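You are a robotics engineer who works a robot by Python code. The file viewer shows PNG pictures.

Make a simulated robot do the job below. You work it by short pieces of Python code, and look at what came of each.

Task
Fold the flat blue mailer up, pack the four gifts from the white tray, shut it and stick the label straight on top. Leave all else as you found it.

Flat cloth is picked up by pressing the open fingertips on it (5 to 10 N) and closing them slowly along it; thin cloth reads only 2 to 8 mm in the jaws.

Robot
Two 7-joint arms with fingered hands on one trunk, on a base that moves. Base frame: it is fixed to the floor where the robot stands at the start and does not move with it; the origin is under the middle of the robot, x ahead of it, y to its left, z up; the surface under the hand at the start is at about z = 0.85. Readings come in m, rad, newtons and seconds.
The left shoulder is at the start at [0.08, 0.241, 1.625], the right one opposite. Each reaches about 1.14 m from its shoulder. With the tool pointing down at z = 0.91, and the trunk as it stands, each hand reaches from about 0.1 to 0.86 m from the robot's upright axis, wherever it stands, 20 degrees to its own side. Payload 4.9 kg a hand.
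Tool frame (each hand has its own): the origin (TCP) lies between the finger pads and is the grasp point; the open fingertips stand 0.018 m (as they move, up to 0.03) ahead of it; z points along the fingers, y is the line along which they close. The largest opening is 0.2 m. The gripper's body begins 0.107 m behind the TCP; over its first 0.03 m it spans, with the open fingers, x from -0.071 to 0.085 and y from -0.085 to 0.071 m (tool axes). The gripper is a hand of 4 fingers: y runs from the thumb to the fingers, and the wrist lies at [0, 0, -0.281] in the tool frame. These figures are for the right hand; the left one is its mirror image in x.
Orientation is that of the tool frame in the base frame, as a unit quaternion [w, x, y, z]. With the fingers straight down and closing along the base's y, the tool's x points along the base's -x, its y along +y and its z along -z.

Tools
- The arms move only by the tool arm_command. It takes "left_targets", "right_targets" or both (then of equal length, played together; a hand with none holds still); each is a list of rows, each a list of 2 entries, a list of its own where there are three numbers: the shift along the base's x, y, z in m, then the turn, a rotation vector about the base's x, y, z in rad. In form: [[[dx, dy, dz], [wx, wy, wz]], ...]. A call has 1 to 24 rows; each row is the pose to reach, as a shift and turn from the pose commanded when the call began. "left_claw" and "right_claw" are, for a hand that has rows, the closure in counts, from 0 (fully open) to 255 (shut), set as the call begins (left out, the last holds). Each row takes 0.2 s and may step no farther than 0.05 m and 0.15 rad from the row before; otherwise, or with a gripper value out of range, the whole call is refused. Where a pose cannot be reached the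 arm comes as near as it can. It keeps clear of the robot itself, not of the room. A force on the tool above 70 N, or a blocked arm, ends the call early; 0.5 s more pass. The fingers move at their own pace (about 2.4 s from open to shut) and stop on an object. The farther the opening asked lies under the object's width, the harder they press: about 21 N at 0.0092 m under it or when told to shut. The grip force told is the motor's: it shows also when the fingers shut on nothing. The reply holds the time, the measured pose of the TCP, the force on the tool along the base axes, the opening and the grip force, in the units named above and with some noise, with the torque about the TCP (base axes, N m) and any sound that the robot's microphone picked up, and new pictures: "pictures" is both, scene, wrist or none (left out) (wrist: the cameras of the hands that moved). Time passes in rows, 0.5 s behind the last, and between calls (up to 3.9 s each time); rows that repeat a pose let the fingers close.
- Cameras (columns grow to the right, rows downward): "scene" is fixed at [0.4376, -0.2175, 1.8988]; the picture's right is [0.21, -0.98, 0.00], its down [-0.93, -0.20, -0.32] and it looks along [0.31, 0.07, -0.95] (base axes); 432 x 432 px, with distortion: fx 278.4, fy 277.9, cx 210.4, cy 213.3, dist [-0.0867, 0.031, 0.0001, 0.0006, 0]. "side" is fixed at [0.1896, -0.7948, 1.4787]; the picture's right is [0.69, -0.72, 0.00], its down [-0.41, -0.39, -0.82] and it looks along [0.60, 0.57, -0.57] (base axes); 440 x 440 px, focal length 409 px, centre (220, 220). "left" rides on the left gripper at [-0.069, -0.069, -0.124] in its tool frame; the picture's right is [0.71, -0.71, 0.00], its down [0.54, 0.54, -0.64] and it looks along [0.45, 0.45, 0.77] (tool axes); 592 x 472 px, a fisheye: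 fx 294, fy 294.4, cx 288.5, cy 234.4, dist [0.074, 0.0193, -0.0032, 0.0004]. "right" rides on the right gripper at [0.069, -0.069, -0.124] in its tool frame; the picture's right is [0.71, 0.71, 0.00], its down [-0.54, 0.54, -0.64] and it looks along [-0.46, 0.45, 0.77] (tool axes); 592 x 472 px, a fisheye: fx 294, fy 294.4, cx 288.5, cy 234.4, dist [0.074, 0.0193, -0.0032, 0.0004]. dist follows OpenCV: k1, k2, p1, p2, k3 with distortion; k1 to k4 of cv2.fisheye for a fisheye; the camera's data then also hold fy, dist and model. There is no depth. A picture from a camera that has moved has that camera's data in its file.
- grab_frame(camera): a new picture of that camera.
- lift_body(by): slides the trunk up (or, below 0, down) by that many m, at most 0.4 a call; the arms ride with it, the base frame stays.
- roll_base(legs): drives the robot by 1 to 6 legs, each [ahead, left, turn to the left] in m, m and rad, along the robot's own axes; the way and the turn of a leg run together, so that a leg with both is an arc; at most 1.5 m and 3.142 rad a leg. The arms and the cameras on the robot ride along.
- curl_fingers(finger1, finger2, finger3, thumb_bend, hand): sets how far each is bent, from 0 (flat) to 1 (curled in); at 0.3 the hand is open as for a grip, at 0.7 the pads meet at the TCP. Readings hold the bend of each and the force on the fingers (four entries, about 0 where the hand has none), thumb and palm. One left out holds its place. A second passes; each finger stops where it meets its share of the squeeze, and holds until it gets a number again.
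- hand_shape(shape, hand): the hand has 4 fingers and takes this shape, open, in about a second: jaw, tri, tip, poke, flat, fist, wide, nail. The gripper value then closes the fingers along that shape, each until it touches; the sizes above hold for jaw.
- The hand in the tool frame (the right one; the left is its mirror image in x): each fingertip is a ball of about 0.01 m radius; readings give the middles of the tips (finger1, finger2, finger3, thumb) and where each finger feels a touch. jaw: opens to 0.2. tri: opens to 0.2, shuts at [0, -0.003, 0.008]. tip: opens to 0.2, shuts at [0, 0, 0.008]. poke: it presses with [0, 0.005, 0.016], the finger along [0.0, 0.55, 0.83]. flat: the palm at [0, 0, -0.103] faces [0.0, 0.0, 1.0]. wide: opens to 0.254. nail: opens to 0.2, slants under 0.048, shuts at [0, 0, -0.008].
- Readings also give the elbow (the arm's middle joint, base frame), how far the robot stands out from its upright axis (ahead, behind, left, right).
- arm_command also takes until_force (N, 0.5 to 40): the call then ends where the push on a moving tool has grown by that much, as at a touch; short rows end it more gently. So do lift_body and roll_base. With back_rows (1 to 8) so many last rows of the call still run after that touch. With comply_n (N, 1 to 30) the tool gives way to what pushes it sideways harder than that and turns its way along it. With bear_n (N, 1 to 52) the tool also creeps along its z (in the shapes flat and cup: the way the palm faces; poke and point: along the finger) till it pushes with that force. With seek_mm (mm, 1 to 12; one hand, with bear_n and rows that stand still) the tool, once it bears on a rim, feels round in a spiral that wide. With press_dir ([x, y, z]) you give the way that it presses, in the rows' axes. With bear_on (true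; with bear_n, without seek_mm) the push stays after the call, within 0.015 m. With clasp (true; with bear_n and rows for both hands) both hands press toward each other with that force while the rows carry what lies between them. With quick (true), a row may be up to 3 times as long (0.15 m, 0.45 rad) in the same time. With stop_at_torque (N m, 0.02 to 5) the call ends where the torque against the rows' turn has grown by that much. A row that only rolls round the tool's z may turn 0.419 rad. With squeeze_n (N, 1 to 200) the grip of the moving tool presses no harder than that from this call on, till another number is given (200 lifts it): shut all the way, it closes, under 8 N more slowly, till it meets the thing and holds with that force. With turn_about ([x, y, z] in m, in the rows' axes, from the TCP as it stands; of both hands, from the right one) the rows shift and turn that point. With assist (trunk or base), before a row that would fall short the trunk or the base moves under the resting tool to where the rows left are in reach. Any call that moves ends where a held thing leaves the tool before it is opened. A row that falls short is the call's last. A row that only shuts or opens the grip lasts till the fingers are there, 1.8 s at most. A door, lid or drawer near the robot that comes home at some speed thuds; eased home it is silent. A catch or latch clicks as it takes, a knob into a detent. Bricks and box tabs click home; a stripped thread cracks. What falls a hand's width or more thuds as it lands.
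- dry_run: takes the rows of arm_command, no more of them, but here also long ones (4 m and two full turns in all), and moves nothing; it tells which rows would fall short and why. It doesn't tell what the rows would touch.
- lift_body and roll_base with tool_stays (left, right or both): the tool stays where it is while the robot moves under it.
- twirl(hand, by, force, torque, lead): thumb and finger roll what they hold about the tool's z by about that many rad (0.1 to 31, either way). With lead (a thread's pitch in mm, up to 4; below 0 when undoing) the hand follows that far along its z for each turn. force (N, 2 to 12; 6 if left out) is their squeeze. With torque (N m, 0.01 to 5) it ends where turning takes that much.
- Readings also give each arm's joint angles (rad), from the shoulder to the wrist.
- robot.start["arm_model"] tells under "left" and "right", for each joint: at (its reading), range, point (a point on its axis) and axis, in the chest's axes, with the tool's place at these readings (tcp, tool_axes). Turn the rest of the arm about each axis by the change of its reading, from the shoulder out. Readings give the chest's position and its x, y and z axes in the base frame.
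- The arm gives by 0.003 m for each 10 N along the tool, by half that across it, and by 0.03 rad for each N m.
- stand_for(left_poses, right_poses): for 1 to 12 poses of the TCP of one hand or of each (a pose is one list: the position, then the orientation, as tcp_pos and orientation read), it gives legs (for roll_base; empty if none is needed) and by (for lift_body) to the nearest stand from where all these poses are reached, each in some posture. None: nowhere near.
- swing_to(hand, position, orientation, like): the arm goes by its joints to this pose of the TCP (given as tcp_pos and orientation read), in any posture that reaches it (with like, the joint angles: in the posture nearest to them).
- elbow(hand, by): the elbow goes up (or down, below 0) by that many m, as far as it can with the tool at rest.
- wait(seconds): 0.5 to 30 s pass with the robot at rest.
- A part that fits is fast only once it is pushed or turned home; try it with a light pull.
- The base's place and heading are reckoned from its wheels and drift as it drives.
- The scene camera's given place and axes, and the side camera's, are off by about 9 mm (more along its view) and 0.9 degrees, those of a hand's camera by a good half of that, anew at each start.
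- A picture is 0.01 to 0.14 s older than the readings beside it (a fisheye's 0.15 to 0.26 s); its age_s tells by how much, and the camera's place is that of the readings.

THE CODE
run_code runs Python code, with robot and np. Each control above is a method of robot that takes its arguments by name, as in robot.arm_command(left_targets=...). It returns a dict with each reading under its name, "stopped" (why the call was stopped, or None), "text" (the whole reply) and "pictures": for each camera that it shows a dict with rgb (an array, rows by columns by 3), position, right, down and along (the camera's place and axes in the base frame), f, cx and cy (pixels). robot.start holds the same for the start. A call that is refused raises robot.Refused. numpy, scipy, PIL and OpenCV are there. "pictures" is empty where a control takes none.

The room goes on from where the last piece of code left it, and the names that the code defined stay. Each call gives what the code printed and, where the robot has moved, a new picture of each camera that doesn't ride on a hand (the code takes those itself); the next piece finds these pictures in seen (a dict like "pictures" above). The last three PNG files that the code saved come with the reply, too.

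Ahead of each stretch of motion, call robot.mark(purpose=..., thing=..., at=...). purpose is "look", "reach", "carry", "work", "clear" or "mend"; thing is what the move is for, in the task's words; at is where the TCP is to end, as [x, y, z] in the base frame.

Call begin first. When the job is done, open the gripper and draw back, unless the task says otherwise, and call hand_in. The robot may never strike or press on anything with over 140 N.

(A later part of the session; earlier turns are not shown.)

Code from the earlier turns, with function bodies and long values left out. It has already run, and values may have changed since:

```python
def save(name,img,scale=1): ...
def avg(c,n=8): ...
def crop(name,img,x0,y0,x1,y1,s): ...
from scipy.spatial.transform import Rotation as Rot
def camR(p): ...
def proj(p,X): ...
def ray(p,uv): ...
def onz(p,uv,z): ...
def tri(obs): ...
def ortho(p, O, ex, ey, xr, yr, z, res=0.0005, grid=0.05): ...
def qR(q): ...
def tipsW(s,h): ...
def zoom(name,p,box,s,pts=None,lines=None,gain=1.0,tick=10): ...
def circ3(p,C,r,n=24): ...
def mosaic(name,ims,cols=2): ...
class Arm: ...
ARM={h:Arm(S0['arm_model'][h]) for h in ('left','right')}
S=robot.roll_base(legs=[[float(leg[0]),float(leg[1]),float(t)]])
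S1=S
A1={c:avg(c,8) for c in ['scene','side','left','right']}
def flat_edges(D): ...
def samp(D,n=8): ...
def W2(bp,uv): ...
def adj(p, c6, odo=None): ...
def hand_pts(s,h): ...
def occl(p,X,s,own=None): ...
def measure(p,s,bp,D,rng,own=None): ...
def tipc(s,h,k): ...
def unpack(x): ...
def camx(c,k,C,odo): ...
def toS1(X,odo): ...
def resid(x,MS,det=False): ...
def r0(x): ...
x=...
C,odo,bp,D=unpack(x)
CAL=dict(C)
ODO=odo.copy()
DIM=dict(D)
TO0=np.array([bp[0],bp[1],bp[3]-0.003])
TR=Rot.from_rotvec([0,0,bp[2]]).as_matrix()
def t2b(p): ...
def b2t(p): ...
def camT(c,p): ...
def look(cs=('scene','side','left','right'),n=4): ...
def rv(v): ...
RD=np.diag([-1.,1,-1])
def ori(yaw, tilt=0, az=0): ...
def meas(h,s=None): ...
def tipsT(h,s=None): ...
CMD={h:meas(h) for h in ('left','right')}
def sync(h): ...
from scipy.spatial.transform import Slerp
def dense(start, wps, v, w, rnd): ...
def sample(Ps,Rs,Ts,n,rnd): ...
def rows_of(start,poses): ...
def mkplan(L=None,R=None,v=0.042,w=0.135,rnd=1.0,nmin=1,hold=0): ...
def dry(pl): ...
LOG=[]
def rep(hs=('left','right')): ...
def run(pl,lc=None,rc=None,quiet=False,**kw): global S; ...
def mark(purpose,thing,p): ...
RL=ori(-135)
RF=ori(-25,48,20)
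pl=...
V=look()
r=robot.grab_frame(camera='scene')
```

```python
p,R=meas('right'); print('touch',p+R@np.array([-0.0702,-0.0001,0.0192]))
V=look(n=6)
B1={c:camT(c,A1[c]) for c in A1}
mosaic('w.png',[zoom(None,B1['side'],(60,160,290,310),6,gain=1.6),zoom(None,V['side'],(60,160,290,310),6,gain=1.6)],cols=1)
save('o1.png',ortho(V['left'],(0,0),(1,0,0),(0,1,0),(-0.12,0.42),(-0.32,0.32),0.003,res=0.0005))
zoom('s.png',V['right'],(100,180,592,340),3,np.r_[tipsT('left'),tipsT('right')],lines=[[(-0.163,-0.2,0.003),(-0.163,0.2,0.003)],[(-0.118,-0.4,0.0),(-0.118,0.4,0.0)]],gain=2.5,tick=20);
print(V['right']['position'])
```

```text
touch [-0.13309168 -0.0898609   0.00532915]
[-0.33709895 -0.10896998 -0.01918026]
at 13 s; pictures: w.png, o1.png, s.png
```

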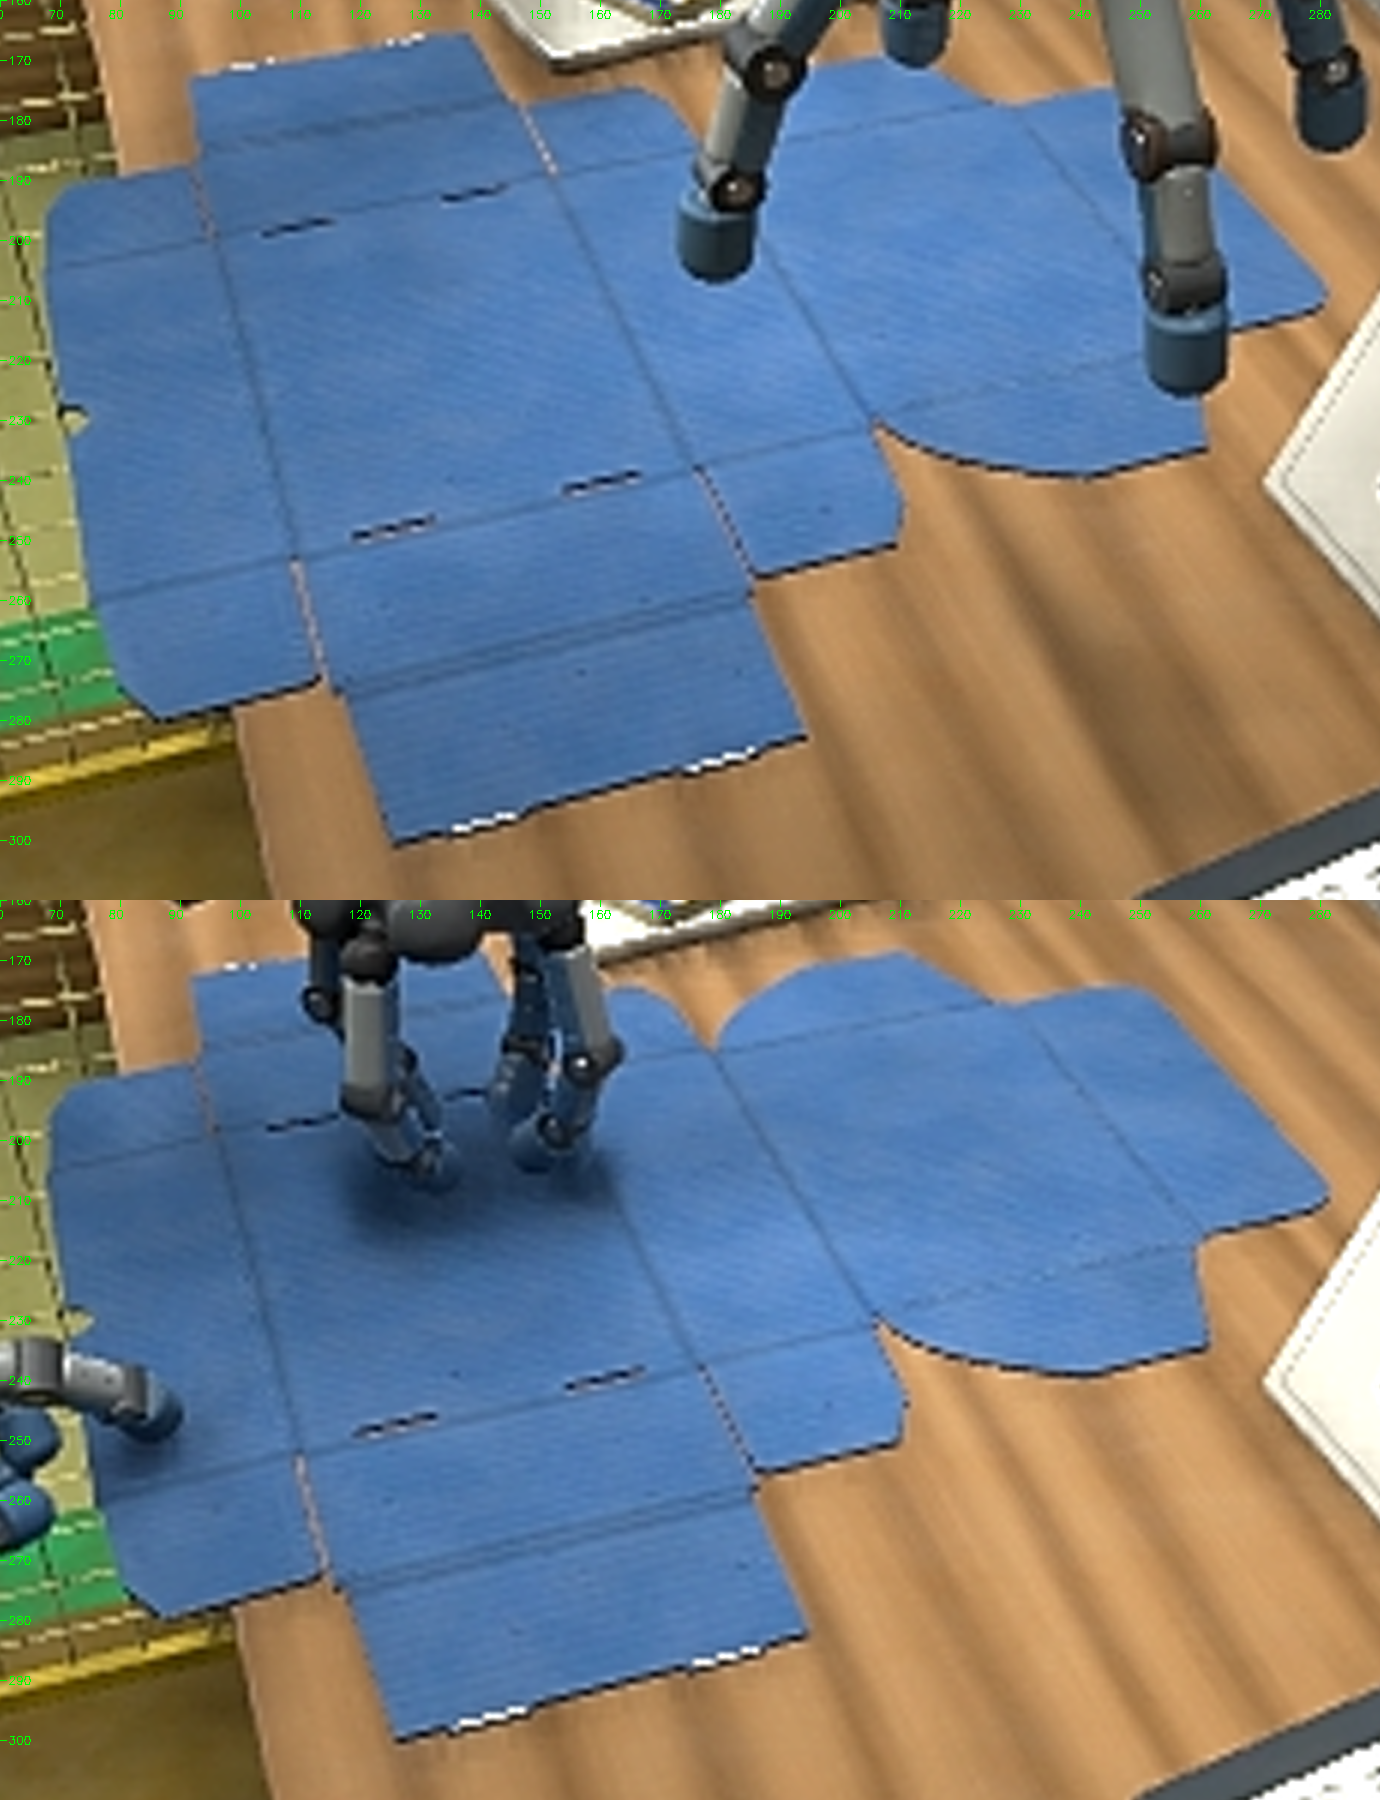

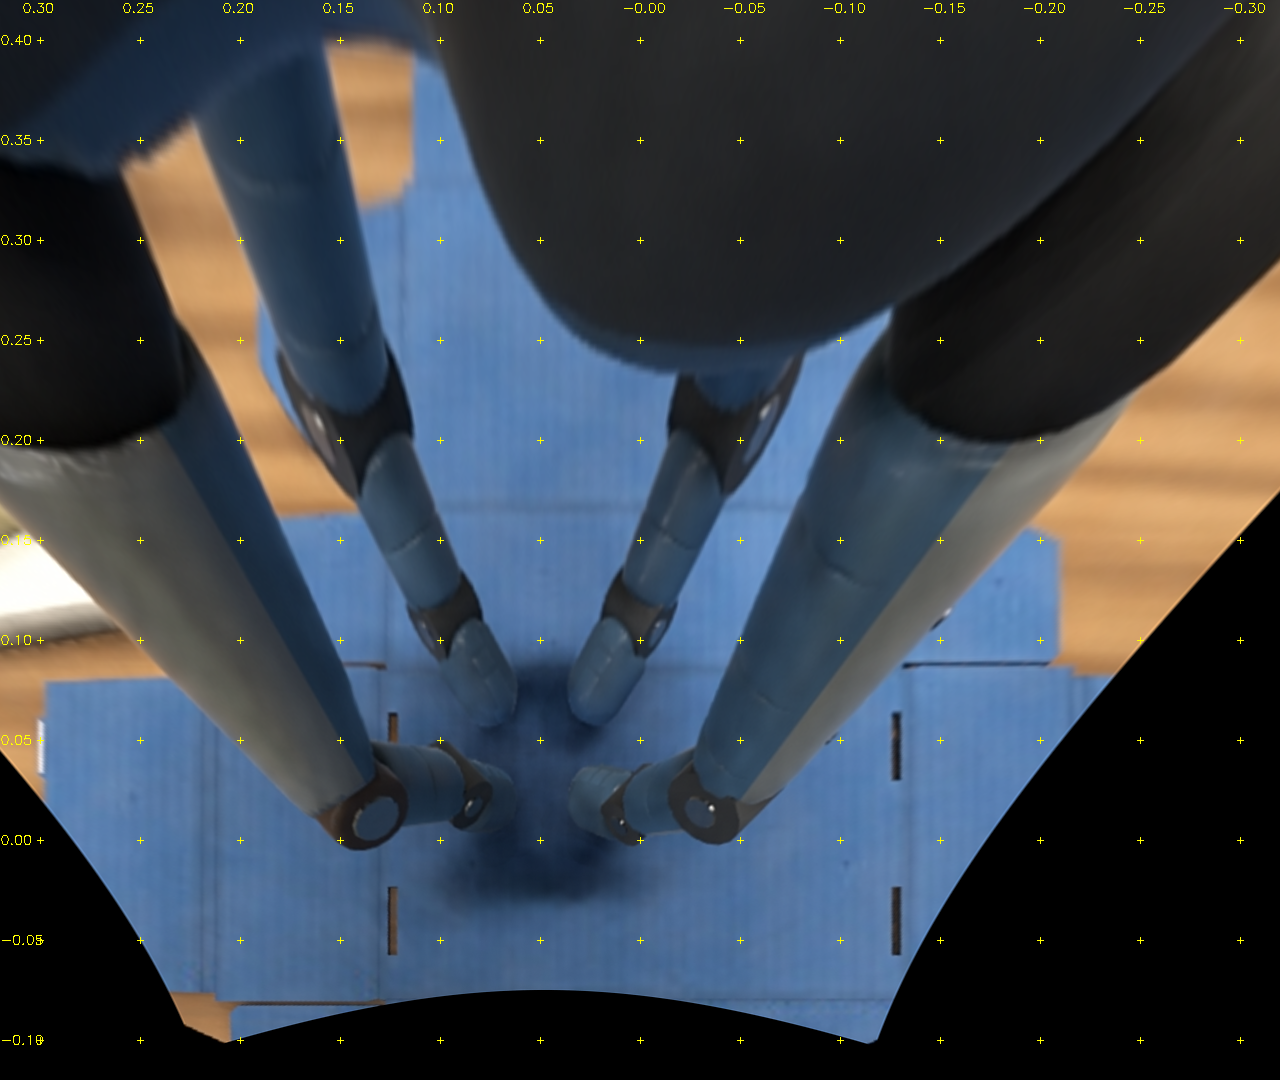

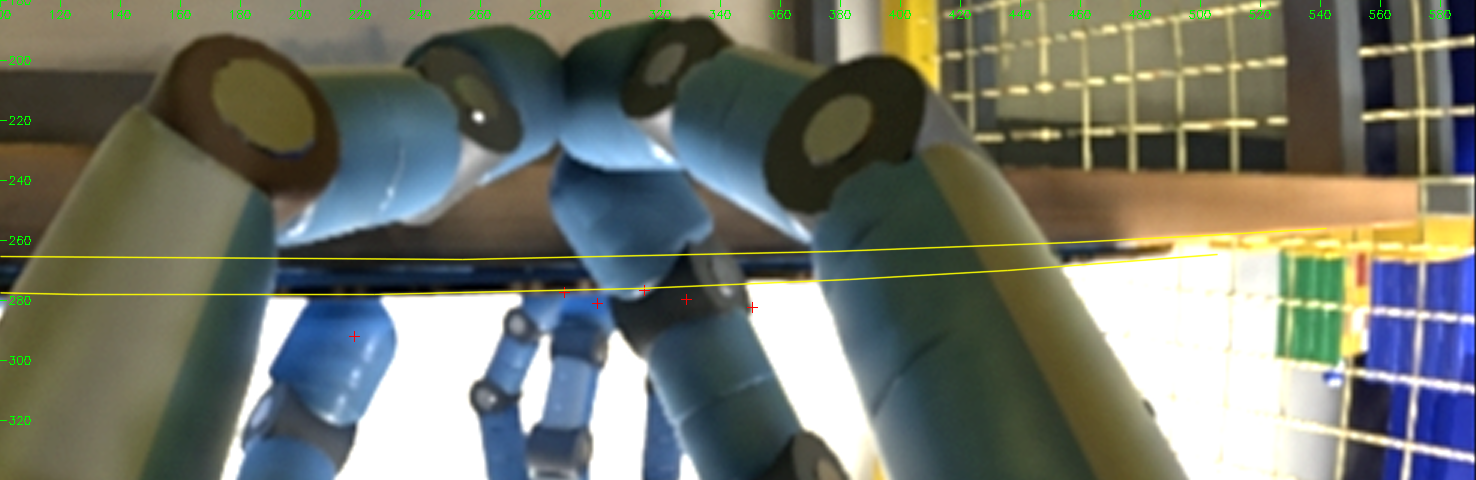

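```python
TO0=TO0+np.array([0,0,0.002])   # touch showed the blank's top at z=0.852
for h in CMD: CMD[h]=(CMD[h][0]-np.array([0,0,0.002]),CMD[h][1])
RF=ori(0,70,45)
pl=mkplan(L=[((0.03,0.05,0.027),RL)],R=[((-0.197,-0.075,0.035),ori(-22,50,24)),((-0.20,-0.09,0.045),ori(-10,60,35)),((-0.20,-0.09,0.03),RF)],w=0.1)
dry(pl)
mark('mend','front wall of the mailer',(-0.20,-0.09,0.03))
run(pl)
print(S['right_fingertips'],S['right_bend'],b2t(S['right_elbow']))
V=look()
zoom('s.png',V['side'],(0,120,260,340),5,np.r_[tipsT('left'),tipsT('right')],gain=1.5,tick=20);
```

```text
7 rows: every row is in reach
left fingertips at the last pose, as now bent (base frame): [[0.722, 0.032, 0.868], [0.76, 0.015, 0.868], [0.777, 0.053, 0.868], [0.739, 0.071, 0.868]]
right fingertips at the last pose, as now bent (base frame): [[0.482, 0.018, 0.869], [0.488, 0.02, 0.885], [0.525, -0.026, 0.929], [0.488, 0.002, 0.869]]
L p [0.0295 0.0526 0.0264] z [-0.  0. -1.] F [0.1 0.6 0.5] w 0.0407 g 0.1 ff [0.1, 0.1, 0.1, 0.1, 0.1, 0.0] q [0.02, 0.19, -0.41, 1.41, 0.08, -1.58, -0.41]
R p [-0.1994 -0.0881  0.0304] z [ 0.67  0.66 -0.34] F [-1.  -0.4 -0.1] w 0.0161 g 0.0 ff [0.0, 0.1, 0.0, 0.0, 0.0, 0.0] q [-0.9, -0.69, 0.15, 1.62, -0.06, 0.29, -0.63]
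t 17.0 stopped: None ["left joints allow a turn about the tool's z of: [2.618, -3.491]", "right joints allow a turn about the tool's z of: [4.538, -3.142]", 'the right forearm leant on something, up to 21 N']
[[0.0134, 0.0002, 0.0089], [-0.0011, 0.0112, 0.0085], [-0.0444, 0.0, 0.0078], [-0.0006, -0.0136, 0.0077]] [0.69, 0.69, 0.56, 0.69] [-0.62200509 -0.47282163  0.40550009]
at 18 s; pictures: scene, side, s.png
```

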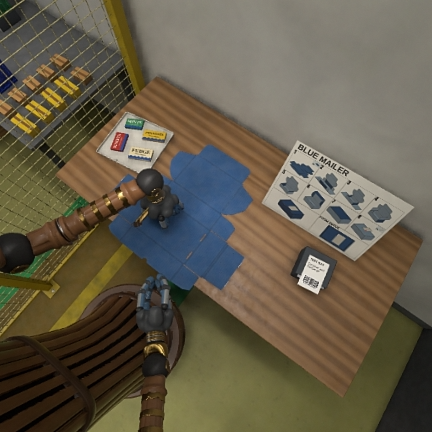

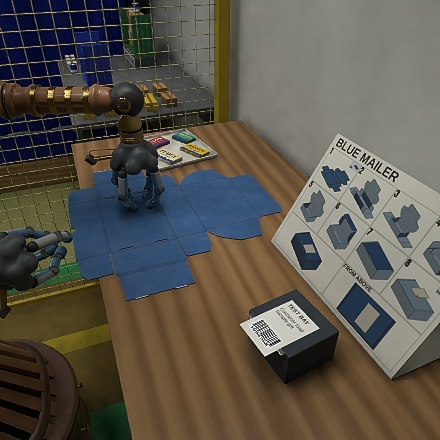

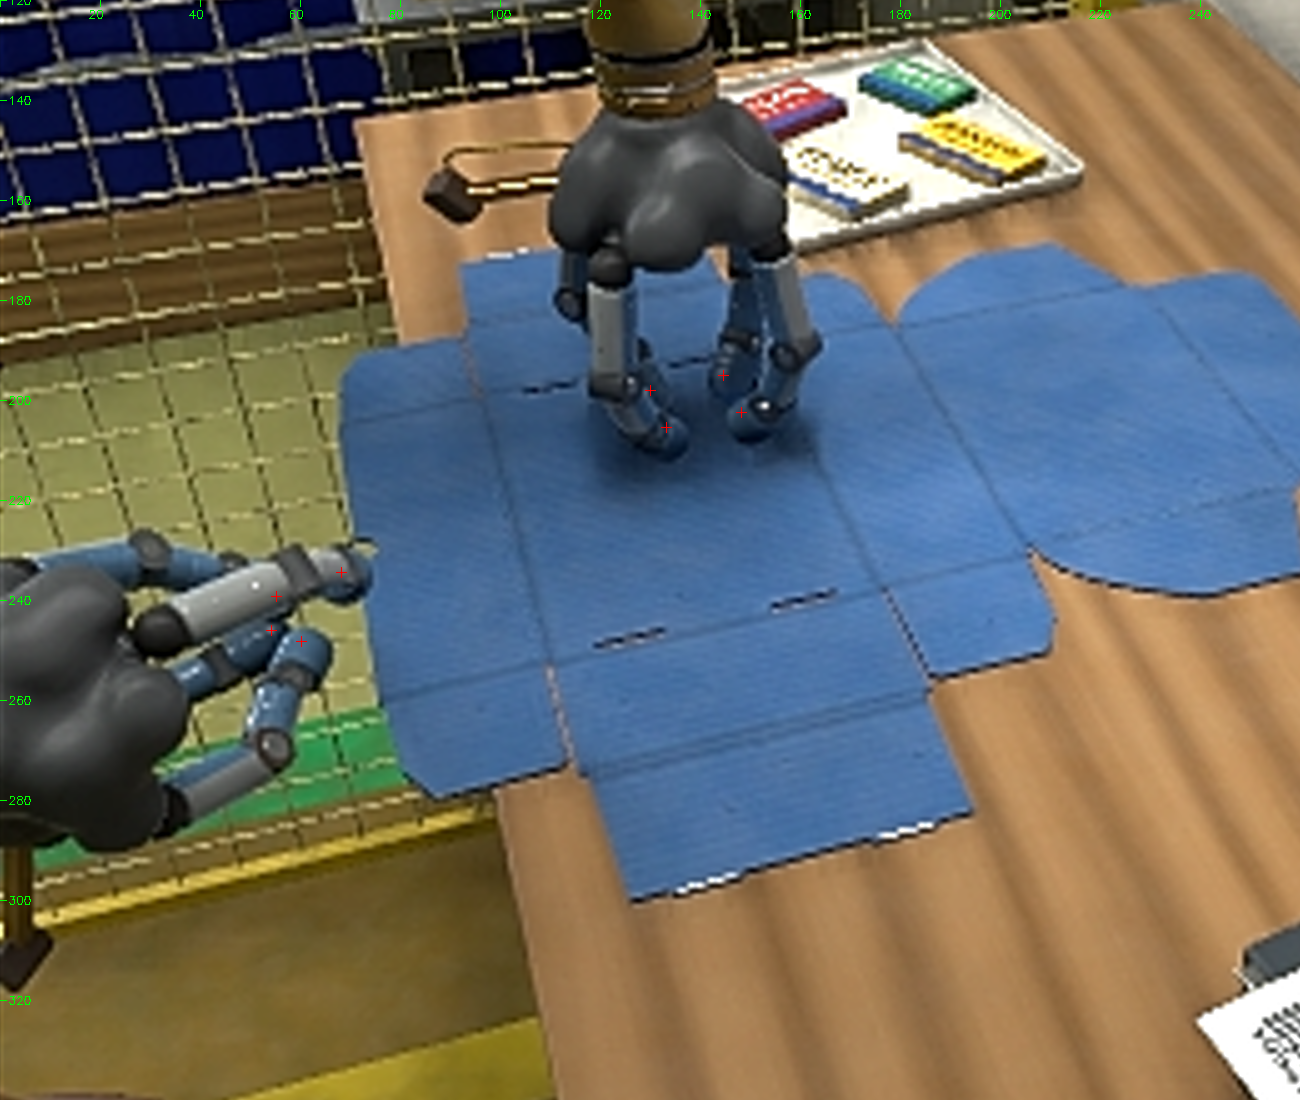

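```python
mark('work','hold the base of the mailer down',(0.03,0.05,0.02))
pl=mkplan(L=[((0.03,0.05,0.022),RL)],hold=4)
run(pl,bear_n=14,bear_on=True)
print(S['left_touch'] if 'left_touch' in S else None, tipsT('left').round(4))
print(S['right_fingertips'],S['right_bend'])
```

```text
L p [0.0312 0.0528 0.0217] z [-0.01  0.01 -1.  ] F [-2.1  0.  14.2] w 0.0403 g 0.1 ff [0.8, 0.9, 0.6, 0.0, 11.0, 0.0] q [0.01, 0.2, -0.41, 1.39, 0.08, -1.58, -0.41]
t 19.4 stopped: None ["left joints allow a turn about the tool's z of: [2.618, -3.491]"]
[[-0.0242, 0.0051, 0.0182], [0.0012, 0.0238, 0.0167], [0.0232, 0.005, 0.0178], [0.0001, -0.0284, 0.019]] [[0.0122 0.0336 0.0161]
 [0.0497 0.0356 0.0151]
 [0.0496 0.0719 0.0159]
 [0.012  0.0724 0.0148]]
[[0.0134, 0.0002, 0.0089], [0.0008, 0.0127, 0.0085], [-0.0124, 0.0003, 0.0084], [0.0001, -0.0115, 0.0088]] [0.68, 0.69, 0.68, 0.69]
at 19 s; pictures: scene, side
```

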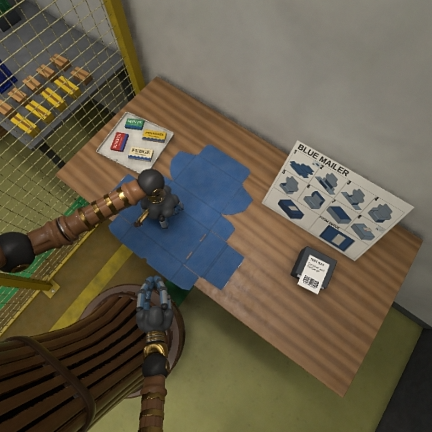

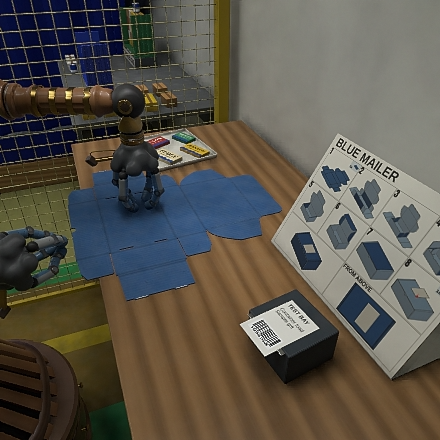

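```python
def camTool(h):
    p=adj(A1[h],CAL[h]); R=qR(S1[h+'_orientation']); t=np.array(S1[h+'_tcp_pos'])
    q=dict(p); q['position']=(p['position']-t)@R
    for k in ('right','down','along'): q[k]=np.asarray(p[k])@R
    return q
def onplane(p,uv,n,d):
    r=ray(p,uv)[0]; n=np.array(n,float); return p['position']+r*(d-n@p['position'])/(n@r)
cr,cl=camTool('right'),camTool('left'); print(cr['position'],cl['position'])
for nm,uv in (('open DIP',(475,96.5)),('open PIP',(507,166.5)),('.059 DIP',(392,151)),('.059 PIP',(456,175)),('shut DIP',(322,201)),('shut PIP',(379,222.7))): print('f1',nm,onplane(cr,uv,(0,1,0),-0.0135).round(4))
for nm,uv in (('open DIP',(101.5,96)),('open PIP',(73.5,165)),('shut DIP',(256.7,212)),('shut PIP',(187.7,214))): print('th',nm,onplane(cr,uv,(1,0,0),0.0135).round(4))
for nm,uv in (('.03 DIP',(316/1.4,217/1.4)),('.03 PIP',(231/1.4,232/1.4))): print('Lf1',nm,onplane(cl,uv,(0,1,0),-0.0135).round(4))
for nm,uv in (('.03 DIP',(487/1.4,234/1.4)),('.03 PIP',(593/1.4,226/1.4))): print('Lth',nm,onplane(cl,uv,(1,0,0),-0.0135).round(4))
print(S['left_fingertips'])
V=look()
mosaic('w.png',[zoom(None,V['left'],(0,0,592,472),1.4,tick=50),zoom(None,V['right'],(0,0,592,472),1.4,tick=50,gain=1.5)])
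```

```text
[ 0.072116   -0.07036335 -0.11853045] [-0.06733844 -0.06607418 -0.12747234]
f1 open DIP [ 0.1036 -0.0135 -0.0238]
f1 open PIP [ 0.0913 -0.0135 -0.06  ]
f1 .059 DIP [ 0.0686 -0.0135 -0.019 ]
f1 .059 PIP [ 0.08   -0.0135 -0.0512]
f1 shut DIP [ 0.0339 -0.0135 -0.0166]
f1 shut PIP [ 0.0536 -0.0135 -0.0491]
th open DIP [ 0.0135 -0.1032 -0.0239]
th open PIP [ 0.0135 -0.09   -0.0587]
th shut DIP [ 0.0135 -0.0309 -0.0218]
th shut PIP [ 0.0135 -0.0562 -0.0477]
Lf1 .03 DIP [-0.0513 -0.0135 -0.0194]
Lf1 .03 PIP [-0.0676 -0.0135 -0.051 ]
Lth .03 DIP [-0.0135 -0.0451 -0.0214]
Lth .03 PIP [-0.0135 -0.0692 -0.0497]
[[-0.027, 0.0001, 0.0056], [0.0008, 0.0254, 0.0063], [0.0265, -0.0003, 0.0058], [0.0004, -0.0273, 0.0072]]
at 19 s; pictures: w.png
```

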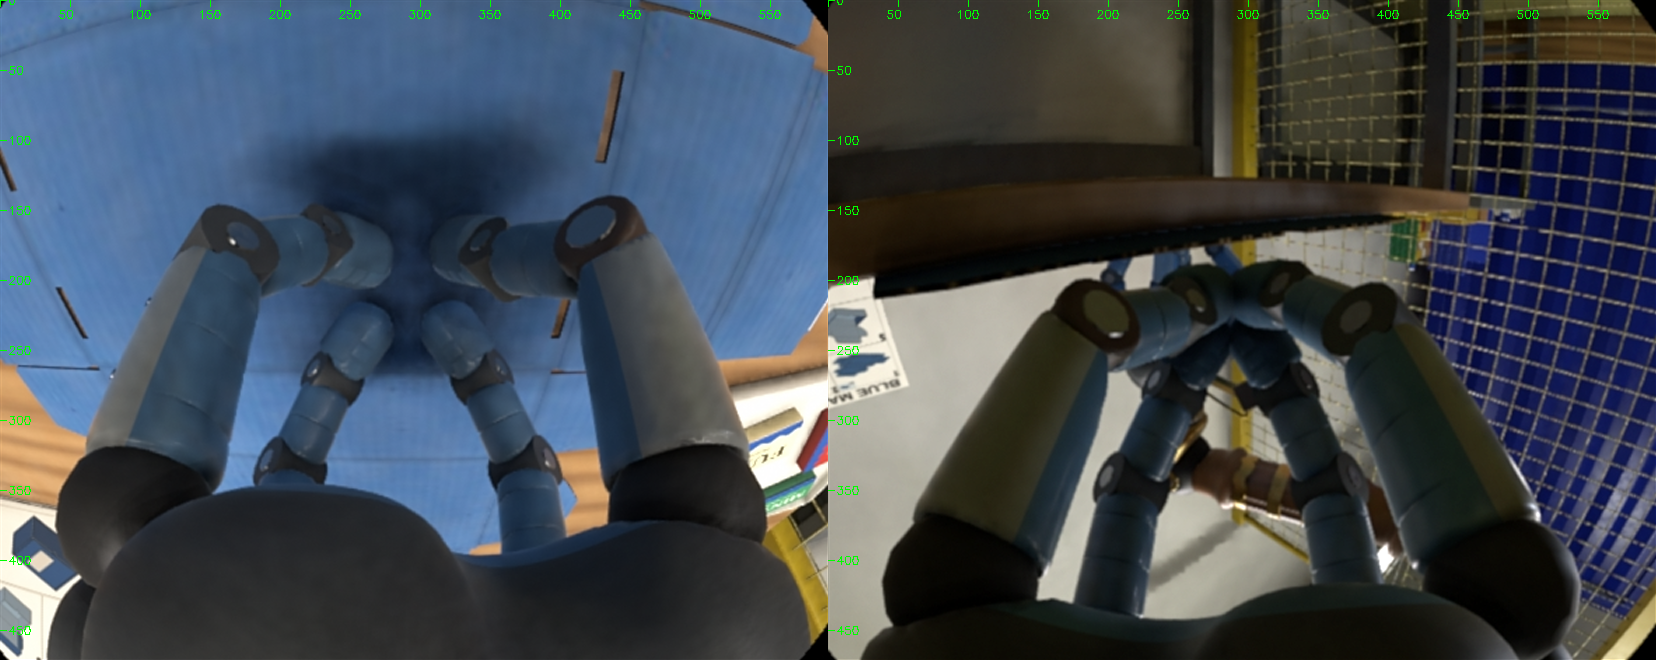

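```python
FT=np.array([[0.012,0.032,-0.019,0.055,-0.048],[0.03,0.048,-0.020,0.068,-0.050],[0.059,0.069,-0.020,0.080,-0.052],[0.11,0.104,-0.024,0.091,-0.059]])
def fing(r):
    g=[np.interp(r,FT[:,0],FT[:,i]) for i in range(1,5)]
    return np.array([[0.05,-0.118],[g[2],g[3]],[g[0],g[1]],[r,0.008]])
def hsph(h,rs,body=True):
    # spheres in the tool frame; rs: radii of finger1,2,3,thumb
    if np.isscalar(rs): rs=[rs]*4
    m=1 if h=='right' else -1; L=[]
    for k,(d,r) in enumerate(zip(([m,0],[0,1],[-m,0],[0,-1]),rs)):
        J=fing(r) if np.isscalar(r) else np.array(r)
        for i,(n,ra,rb) in enumerate(((7,0.0145,0.014),(5,0.0125,0.0115),(5,0.012,0.012))):
            for t in np.linspace(0,1,n):
                q=J[i]*(1-t)+J[i+1]*t; L.append([q[0]*d[0],q[0]*d[1],q[1],ra+(rb-ra)*t,k*3+i])
    if body:
        for d in ([1,0],[0,1],[-1,0],[0,-1],[.7,.7],[.7,-.7],[-.7,.7],[-.7,-.7]): L.append([0.04*d[0],0.04*d[1],-0.137,0.03,12])
        L+=[[0,0,-0.165,0.05,12],[0,0,-0.21,0.04,13],[0,0,-0.245,0.04,13],[0,0,-0.281,0.052,13],[0.072*m,-0.072,-0.13,0.017,14],[0.06*m,-0.06,-0.15,0.01,14]]
    return np.array(L)
def hW(h,pose,rs):
    L=hsph(h,rs).copy(); L[:,:3]=pose[0]+L[:,:3]@pose[1].T; return L
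PN=['f1 prox','f1 mid','f1 tip','f2 prox','f2 mid','f2 tip','f3 prox','f3 mid','f3 tip','th prox','th mid','th tip','palm','wrist','cam']
d=DIM; a_,b_=d['a'],d['b']; Hf=b_+d['H']; Hb=b_+d['Hb']
PAN={} # name:(parent,hinge point,outward dir,polygon)
PAN['base']=(None,None,None,[(-b_,-a_),(b_,-a_),(b_,a_),(-b_,a_)])
PAN['fw']=('base',(-b_,0),(-1,0),[(-b_,-d['ec']),(-b_,d['ec']),(-Hf,d['ec']),(-Hf,-d['ec'])])
PAN['bw']=('base',(b_,0),(1,0),[(b_,-d['ec']),(b_,d['ec']),(Hb,d['ec']),(Hb,-d['ec'])])
PAN['lid']=('bw',(Hb,0),(1,0),[(Hb,-d['lw']),(Hb,d['lw']),(d['lid'],d['lw']),(d['lid'],-d['lw'])])
PAN['tk']=('lid',(d['lid'],0),(1,0),[(d['lid'],-d['tw']),(d['lid'],d['tw']),(0.383,d['tw']),(0.394,0.111),(d['tk'],0.10),(d['tk'],-0.10),(0.394,-0.111),(0.383,-d['tw'])])
for s,n in ((1,'L'),(-1,'R')):
    for q,m in ((-1,'fe'),(1,'be')):
        PAN[m+n]=('fw' if q<0 else 'bw',(0,s*d['ec']),(0,s),[(q*0.085,s*d['ec']),(q*0.085,s*d['el']),(q*0.145,s*d['el']),(q*0.157,s*0.179),(q*0.160,s*d['ec'])])
    PAN['lf'+n]=('lid',(0,s*d['lw']),(0,s),[(0.164,s*d['lw']),(0.170,s*0.141),(0.183,s*0.158),(0.208,s*0.177),(0.237,s*d['lf']),(0.291,s*d['lf']),(0.316,s*d['lw'])])
    PAN['so'+n]=('base',(0,s*a_),(0,s),[(-b_,s*a_),(b_,s*a_),(b_,s*d['so']),(-b_,s*d['so'])])
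    PAN['ss'+n]=('so'+n,(0,s*d['so']),(0,s),[(-b_,s*d['so']),(b_,s*d['so']),(b_,s*d['ss']),(-b_,s*d['ss'])])
    PAN['si'+n]=('ss'+n,(0,s*d['ss']),(0,s),[(-0.0785,s*d['ss']),(0.0785,s*d['ss']),(0.0765,s*d['si']),(-0.0765,s*d['si'])])
ANG={k:0. for k in PAN if k!='base'}; BP=np.array([0.,0.,0.])
def frames(ang=None,bp=None):
    ang={**ANG,**(ang or {})}; bp=BP if bp is None else bp
    R0=rv([0,0,np.radians(bp[2])]); t0=np.array([bp[0],bp[1],0.0015])
    if len(bp)>3: R0=R0@rv(np.radians([bp[4],bp[5],0])); t0=t0+[0,0,bp[3]]
    F={'base':(R0,t0)}
    for k,(par,hp,o,poly) in PAN.items():
        if par is None: continue
        R,t=F[par]; Q=rv(np.cross(np.r_[o,0],[0,0,1])*np.radians(ang[k])); hp=np.r_[hp,0]
        F[k]=(R@Q,t+R@(hp-Q@hp))
    return F
def ppt(F,k,uv,off=0): return F[k][0]@np.r_[uv,off]+F[k][1]
def outlines(ang=None,bp=None,off=0,only=None):
    F=frames(ang,bp); return [[ppt(F,k,q,off) for q in PAN[k][3]+PAN[k][3][:1]] for k in PAN if only is None or k in only]
def pdist(F,k,X):
    R,t=F[k]; L=(X-t)@R; poly=np.array(PAN[k][3]); n=len(poly); dm=np.full(len(X),9.); sg=[]
    for i in range(n):
        p0,p1=poly[i],poly[(i+1)%n]; e=p1-p0; w=L[:,:2]-p0
        tt=np.clip(w@e/(e@e),0,1); dm=np.minimum(dm,np.linalg.norm(w-tt[:,None]*e,axis=1)); sg.append(e[0]*w[:,1]-e[1]*w[:,0])
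    sg=np.array(sg); ins=(sg>=0).all(0)|(sg<=0).all(0); dm[ins]=0
    return np.hypot(dm,L[:,2])-0.0015
TE=-0.119
def clear(h,pose,rs,ang=None,bp=None,thr=0.012,other=None,skip=()):
    L=hW(h,pose,rs); F=frames(ang,bp); out={}
    for k in PAN:
        if k in skip: continue
        dd=pdist(F,k,L[:,:3])-L[:,3]; i=dd.argmin()
        if dd[i]<thr: out[k]=(round(dd[i]*1000),PN[int(L[i,4])])
    dd=np.hypot(np.maximum(TE-L[:,0],0),np.maximum(L[:,2],0))-L[:,3]; i=dd.argmin()
    if dd[i]<thr: out['table']=(round(dd[i]*1000),PN[int(L[i,4])])
    if other is not None:
        dd=np.linalg.norm(L[:,None,:3]-other[None,:,:3],axis=2)-L[:,None,3]-other[None,:,3]; i,j=np.unravel_index(dd.argmin(),dd.shape)
        if dd[i,j]<0.04: out['other']=(round(dd[i,j]*1000),PN[int(L[i,4])],PN[int(other[j,4])])
    return out
def pushed(h,pose,rs,k,a0,ang=None,bp=None,step=1,amax=180,also=()):
    # smallest fold angle >= a0 at which panel k is free of the hand
    L=hW(h,pose,rs); a=a0; who=None
    while a<amax:
        F=frames({**(ang or {}),k:a},bp); dd=np.min([pdist(F,kk,L[:,:3]) for kk in (k,)+tuple(also)],0)-L[:,3]
        if dd.min()>0: break
        who=PN[int(L[dd.argmin(),4])]; a+=step
    return a,who
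def touchpose(h,R,rs,k,uv,ang,bp=None,side=-1,also=()):
    # TCP with the tip cluster over point uv of panel k, just touching it from the given side
    F=frames(ang,bp); n=F[k][0][:,2]*side; c=ppt(F,k,uv)-R[:,2]*0.008
    for s in np.arange(0.06,-0.02,-0.0005):
        L=hW(h,(c+n*s,R),rs)
        if (np.min([pdist(F,kk,L[:,:3]) for kk in (k,)+tuple(also)],0)-L[:,3]).min()<=0: return c+n*s
OL=hW('left',meas('left'),0.027)
for p in [(-0.20,-0.09,0.03),(-0.20,-0.09,0.0),(-0.20,-0.09,-0.02),(-0.19,-0.085,-0.035),(-0.17,-0.07,-0.04)]: print(p,clear('right',(np.array(p),RF),0.012))
for f in (0,15,30,45,60,75,90,105,120):
    p=touchpose('right',RF,0.012,'fw',(-b_-0.068+0.00012*f,-0.055),{'fw':f})
    print(f,p.round(3),clear('right',(p,RF),0.012,{'fw':f},other=OL),clear('left',meas('left'),0.027,{'fw':f},skip=('base',)))
```

```text
(-0.2, -0.09, 0.03) {}
(-0.2, -0.09, 0.0) {'fw': (11, 'f3 tip')}
(-0.2, -0.09, -0.02) {}
(-0.19, -0.085, -0.035) {'fw': (6, 'f3 mid'), 'feR': (11, 'f3 mid')}
(-0.17, -0.07, -0.04) {'fw': (-12, 'f3 mid'), 'feR': (-1, 'f3 prox')}
0 [-0.155 -0.06  -0.056] {'fw': (-15, 'f3 prox'), 'feR': (-8, 'f3 prox'), 'table': (11, 'f3 tip')} {'table': (1, 'f2 tip')}
15 [-0.167 -0.06  -0.037] {'fw': (-9, 'f3 prox'), 'feR': (0, 'f3 prox')} {'table': (1, 'f2 tip')}
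30 [-0.172 -0.06  -0.014] {'fw': (0, 'f3 prox'), 'feR': (9, 'f3 prox')} {'table': (1, 'f2 tip')}
45 [-0.159 -0.06   0.021] {'fw': (0, 'f3 mid')} {'table': (1, 'f2 tip')}
60 [-0.144 -0.06   0.041] {'fw': (0, 'f3 tip')} {'table': (1, 'f2 tip')}
75 [-0.126 -0.06   0.055] {'fw': (0, 'f3 tip')} {'table': (1, 'f2 tip')}
90 [-0.109 -0.06   0.061] {'fw': (0, 'f3 tip')} {'table': (1, 'f2 tip')}
105 [-0.091 -0.06   0.063] {'fw': (0, 'th tip')} {'table': (1, 'f2 tip')}
120 [-0.078 -0.06   0.061] {'fw': (0, 'th tip')} {'fw': (11, 'th prox'), 'table': (1, 'f2 tip')}
at 19 s; pictures: none, as the robot has not moved
```

```python
RH=ori(-8,88,37)
for p in [(-0.20,-0.085,0.0),(-0.19,-0.08,-0.03),(-0.17,-0.07,-0.042),(-0.16,-0.06,-0.045)]: print(p,clear('right',(np.array(p),RH),0.012))
def RFf(f): t=np.clip(f/75,0,1); return ori(-8+6*t,88-20*t,37+3*t)
for f in (0,15,30,45,60,75,90,105,120):
    R=RFf(f); p=touchpose('right',R,0.012,'fw',(-b_-0.078+0.00022*min(f,90),-0.055),{'fw':f})
    print(f,p.round(3),clear('right',(p,R),0.012,{'fw':f},other=OL))
def armchk(h,poses,q=None):
    cp=np.array(S['chest position']); CA=np.array(S['chest axes']); q=np.array(S[h+'_joint angles']) if q is None else q; out=[]
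    ax=b2t(np.r_[S['robot x, y, heading'][:2],0])[:2]
    for p,R in poses:
        q,e=ARM[h].ik(CA@(t2b(p)-cp),CA@TR@R,q); P=b2t(ARM[h].fk(q)[2]@CA+cp)
        seg=np.linspace(P[3],P[5],12); out.append((np.linalg.norm(seg[:,:2]-ax,axis=1).min(),e,P[3],P[5],q.copy()))
    i=int(np.argmin([o[0] for o in out]))
    print(h,'forearm-trunk axis min %.3f'%out[i][0],'ik err %.4f'%max(o[1] for o in out),'last elbow',out[-1][2].round(2),'wrist',out[-1][3].round(2),'q',out[-1][4].round(2),'max|v| elbow %.2f'%max(abs(o[2][1]) for o in out))
    return out
pl=mkplan(R=[((-0.205,-0.088,-0.005),ori(-4,80,41)),((-0.195,-0.08,-0.04),RH),((-0.168,-0.06,-0.045),RH)],v=0.03)
dry(pl); armchk('right',pl['right']);
```

```text
(-0.2, -0.085, 0.0) {}
(-0.19, -0.08, -0.03) {}
(-0.17, -0.07, -0.042) {'fw': (5, 'f3 mid'), 'feR': (9, 'f3 prox')}
(-0.16, -0.06, -0.045) {'fw': (-3, 'f3 prox'), 'feR': (2, 'f3 prox')}
0 [-0.166 -0.06  -0.038] {'fw': (0, 'f3 mid'), 'feR': (6, 'f3 prox')}
15 [-0.17  -0.06  -0.013] {'fw': (0, 'f3 mid'), 'feR': (12, 'f3 prox')}
30 [-0.166 -0.06   0.01 ] {'fw': (0, 'f3 tip')}
45 [-0.157 -0.06   0.031] {'fw': (0, 'f3 tip')}
60 [-0.143 -0.06   0.047] {'fw': (0, 'f3 tip')}
75 [-0.126 -0.06   0.058] {'fw': (0, 'f3 tip')}
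90 [-0.109 -0.06   0.063] {'fw': (0, 'f3 tip')}
105 [-0.09  -0.06   0.066] {'fw': (0, 'f3 tip')}
120 [-0.076 -0.06   0.065] {'fw': (0, 'th tip')}
4 rows: every row is in reach
right fingertips at the last pose, as now bent (base frame): [[0.53, 0.035, 0.795], [0.53, 0.035, 0.813], [0.535, 0.017, 0.813], [0.534, 0.018, 0.796]]
right forearm-trunk axis min 0.258 ik err 0.0001 last elbow [-0.54 -0.33  0.34] wrist [-0.39 -0.23 -0.04] q [-0.68 -0.3   0.06  0.85 -0.02  0.98 -0.76] max|v| elbow 0.43
at 19 s; pictures: scene, side
```

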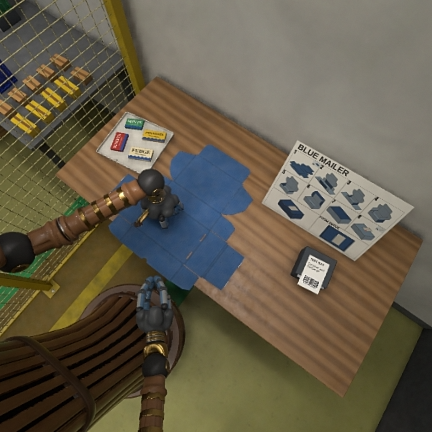

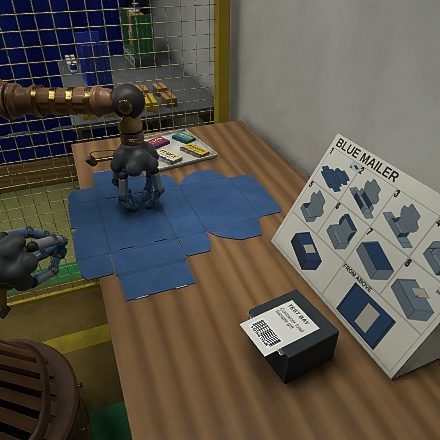

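```python
def fwpose(f): 
    R=RFf(f); return touchpose('right',R,0.012,'fw',(-b_-0.074+0.00018*min(f,90),-0.05),{'fw':f}),R
W=[((-0.205,-0.088,-0.005),ori(-4,80,41),0.03),((-0.195,-0.08,-0.045),RH,0.03),((-0.166,-0.058,-0.047),RH,0.02)]
for f in (8,20,30,45,60,75,90,108): W.append(fwpose(f)+(0.015,))
pl=mkplan(R=W,rnd=0.6)
print(len(pl['right']))
mark('work','fold the front wall up',W[-1][0])
run(pl); rep(('left',)); print(S.get('right_touch'),S['right_fingertips'])
V=look()
def show(name,ang=None,bp=None,cams=('side','scene'),only=None,box=None):
    ims=[]
    for c in cams:
        bx={'side':(20,90,300,320),'scene':(85,125,285,310),'left':(0,0,592,472),'right':(0,0,592,472)}[c]
        if box and c in box: bx=box[c]
        ims.append(zoom(None,V[c],bx,min(900/(bx[2]-bx[0]),800/(bx[3]-bx[1])),lines=None if only==[] else outlines(ang,bp,only=only),gain={'side':1.5,'scene':1.3,'left':1,'right':1.3}[c],tick=20 if c in('side','scene') else 50))
    mosaic(name,ims)
show('s.png',{'fw':108})
```

```text
16
R p [-0.0888 -0.0532  0.0657] z [ 0.71  0.6  -0.37] F [-4.6 -0.9 -1.3] w 0.0033 g 0.0 ff [0.0, 0.0, 0.0, 0.1, 4.7, 0.1] q [-0.97, -0.56, 0.27, 1.69, -0.06, 0.03, -0.62]
t 23.1 stopped: None ["right joints allow a turn about the tool's z of: [5.061, -3.665]"]
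L p [0.0323 0.0511 0.0225] z [ 0. -0. -1.] F [ 4.  -0.9 11.9] w 0.0406 g 0.0 ff [1.1, 3.0, 2.7, 0.0, 4.9, 0.1] q [0.01, 0.19, -0.41, 1.4, 0.08, -1.57, -0.41]
t 23.1 stopped: None ["right joints allow a turn about the tool's z of: [5.061, -3.665]"]
[None, None, None, [-0.004, -0.0119, 0.0162]] [[0.0125, 0.0005, 0.009], [-0.0006, 0.0126, 0.0092], [-0.0119, 0.0012, 0.0077], [0.0005, -0.0122, 0.0079]]
at 23 s; pictures: scene, side, s.png
```

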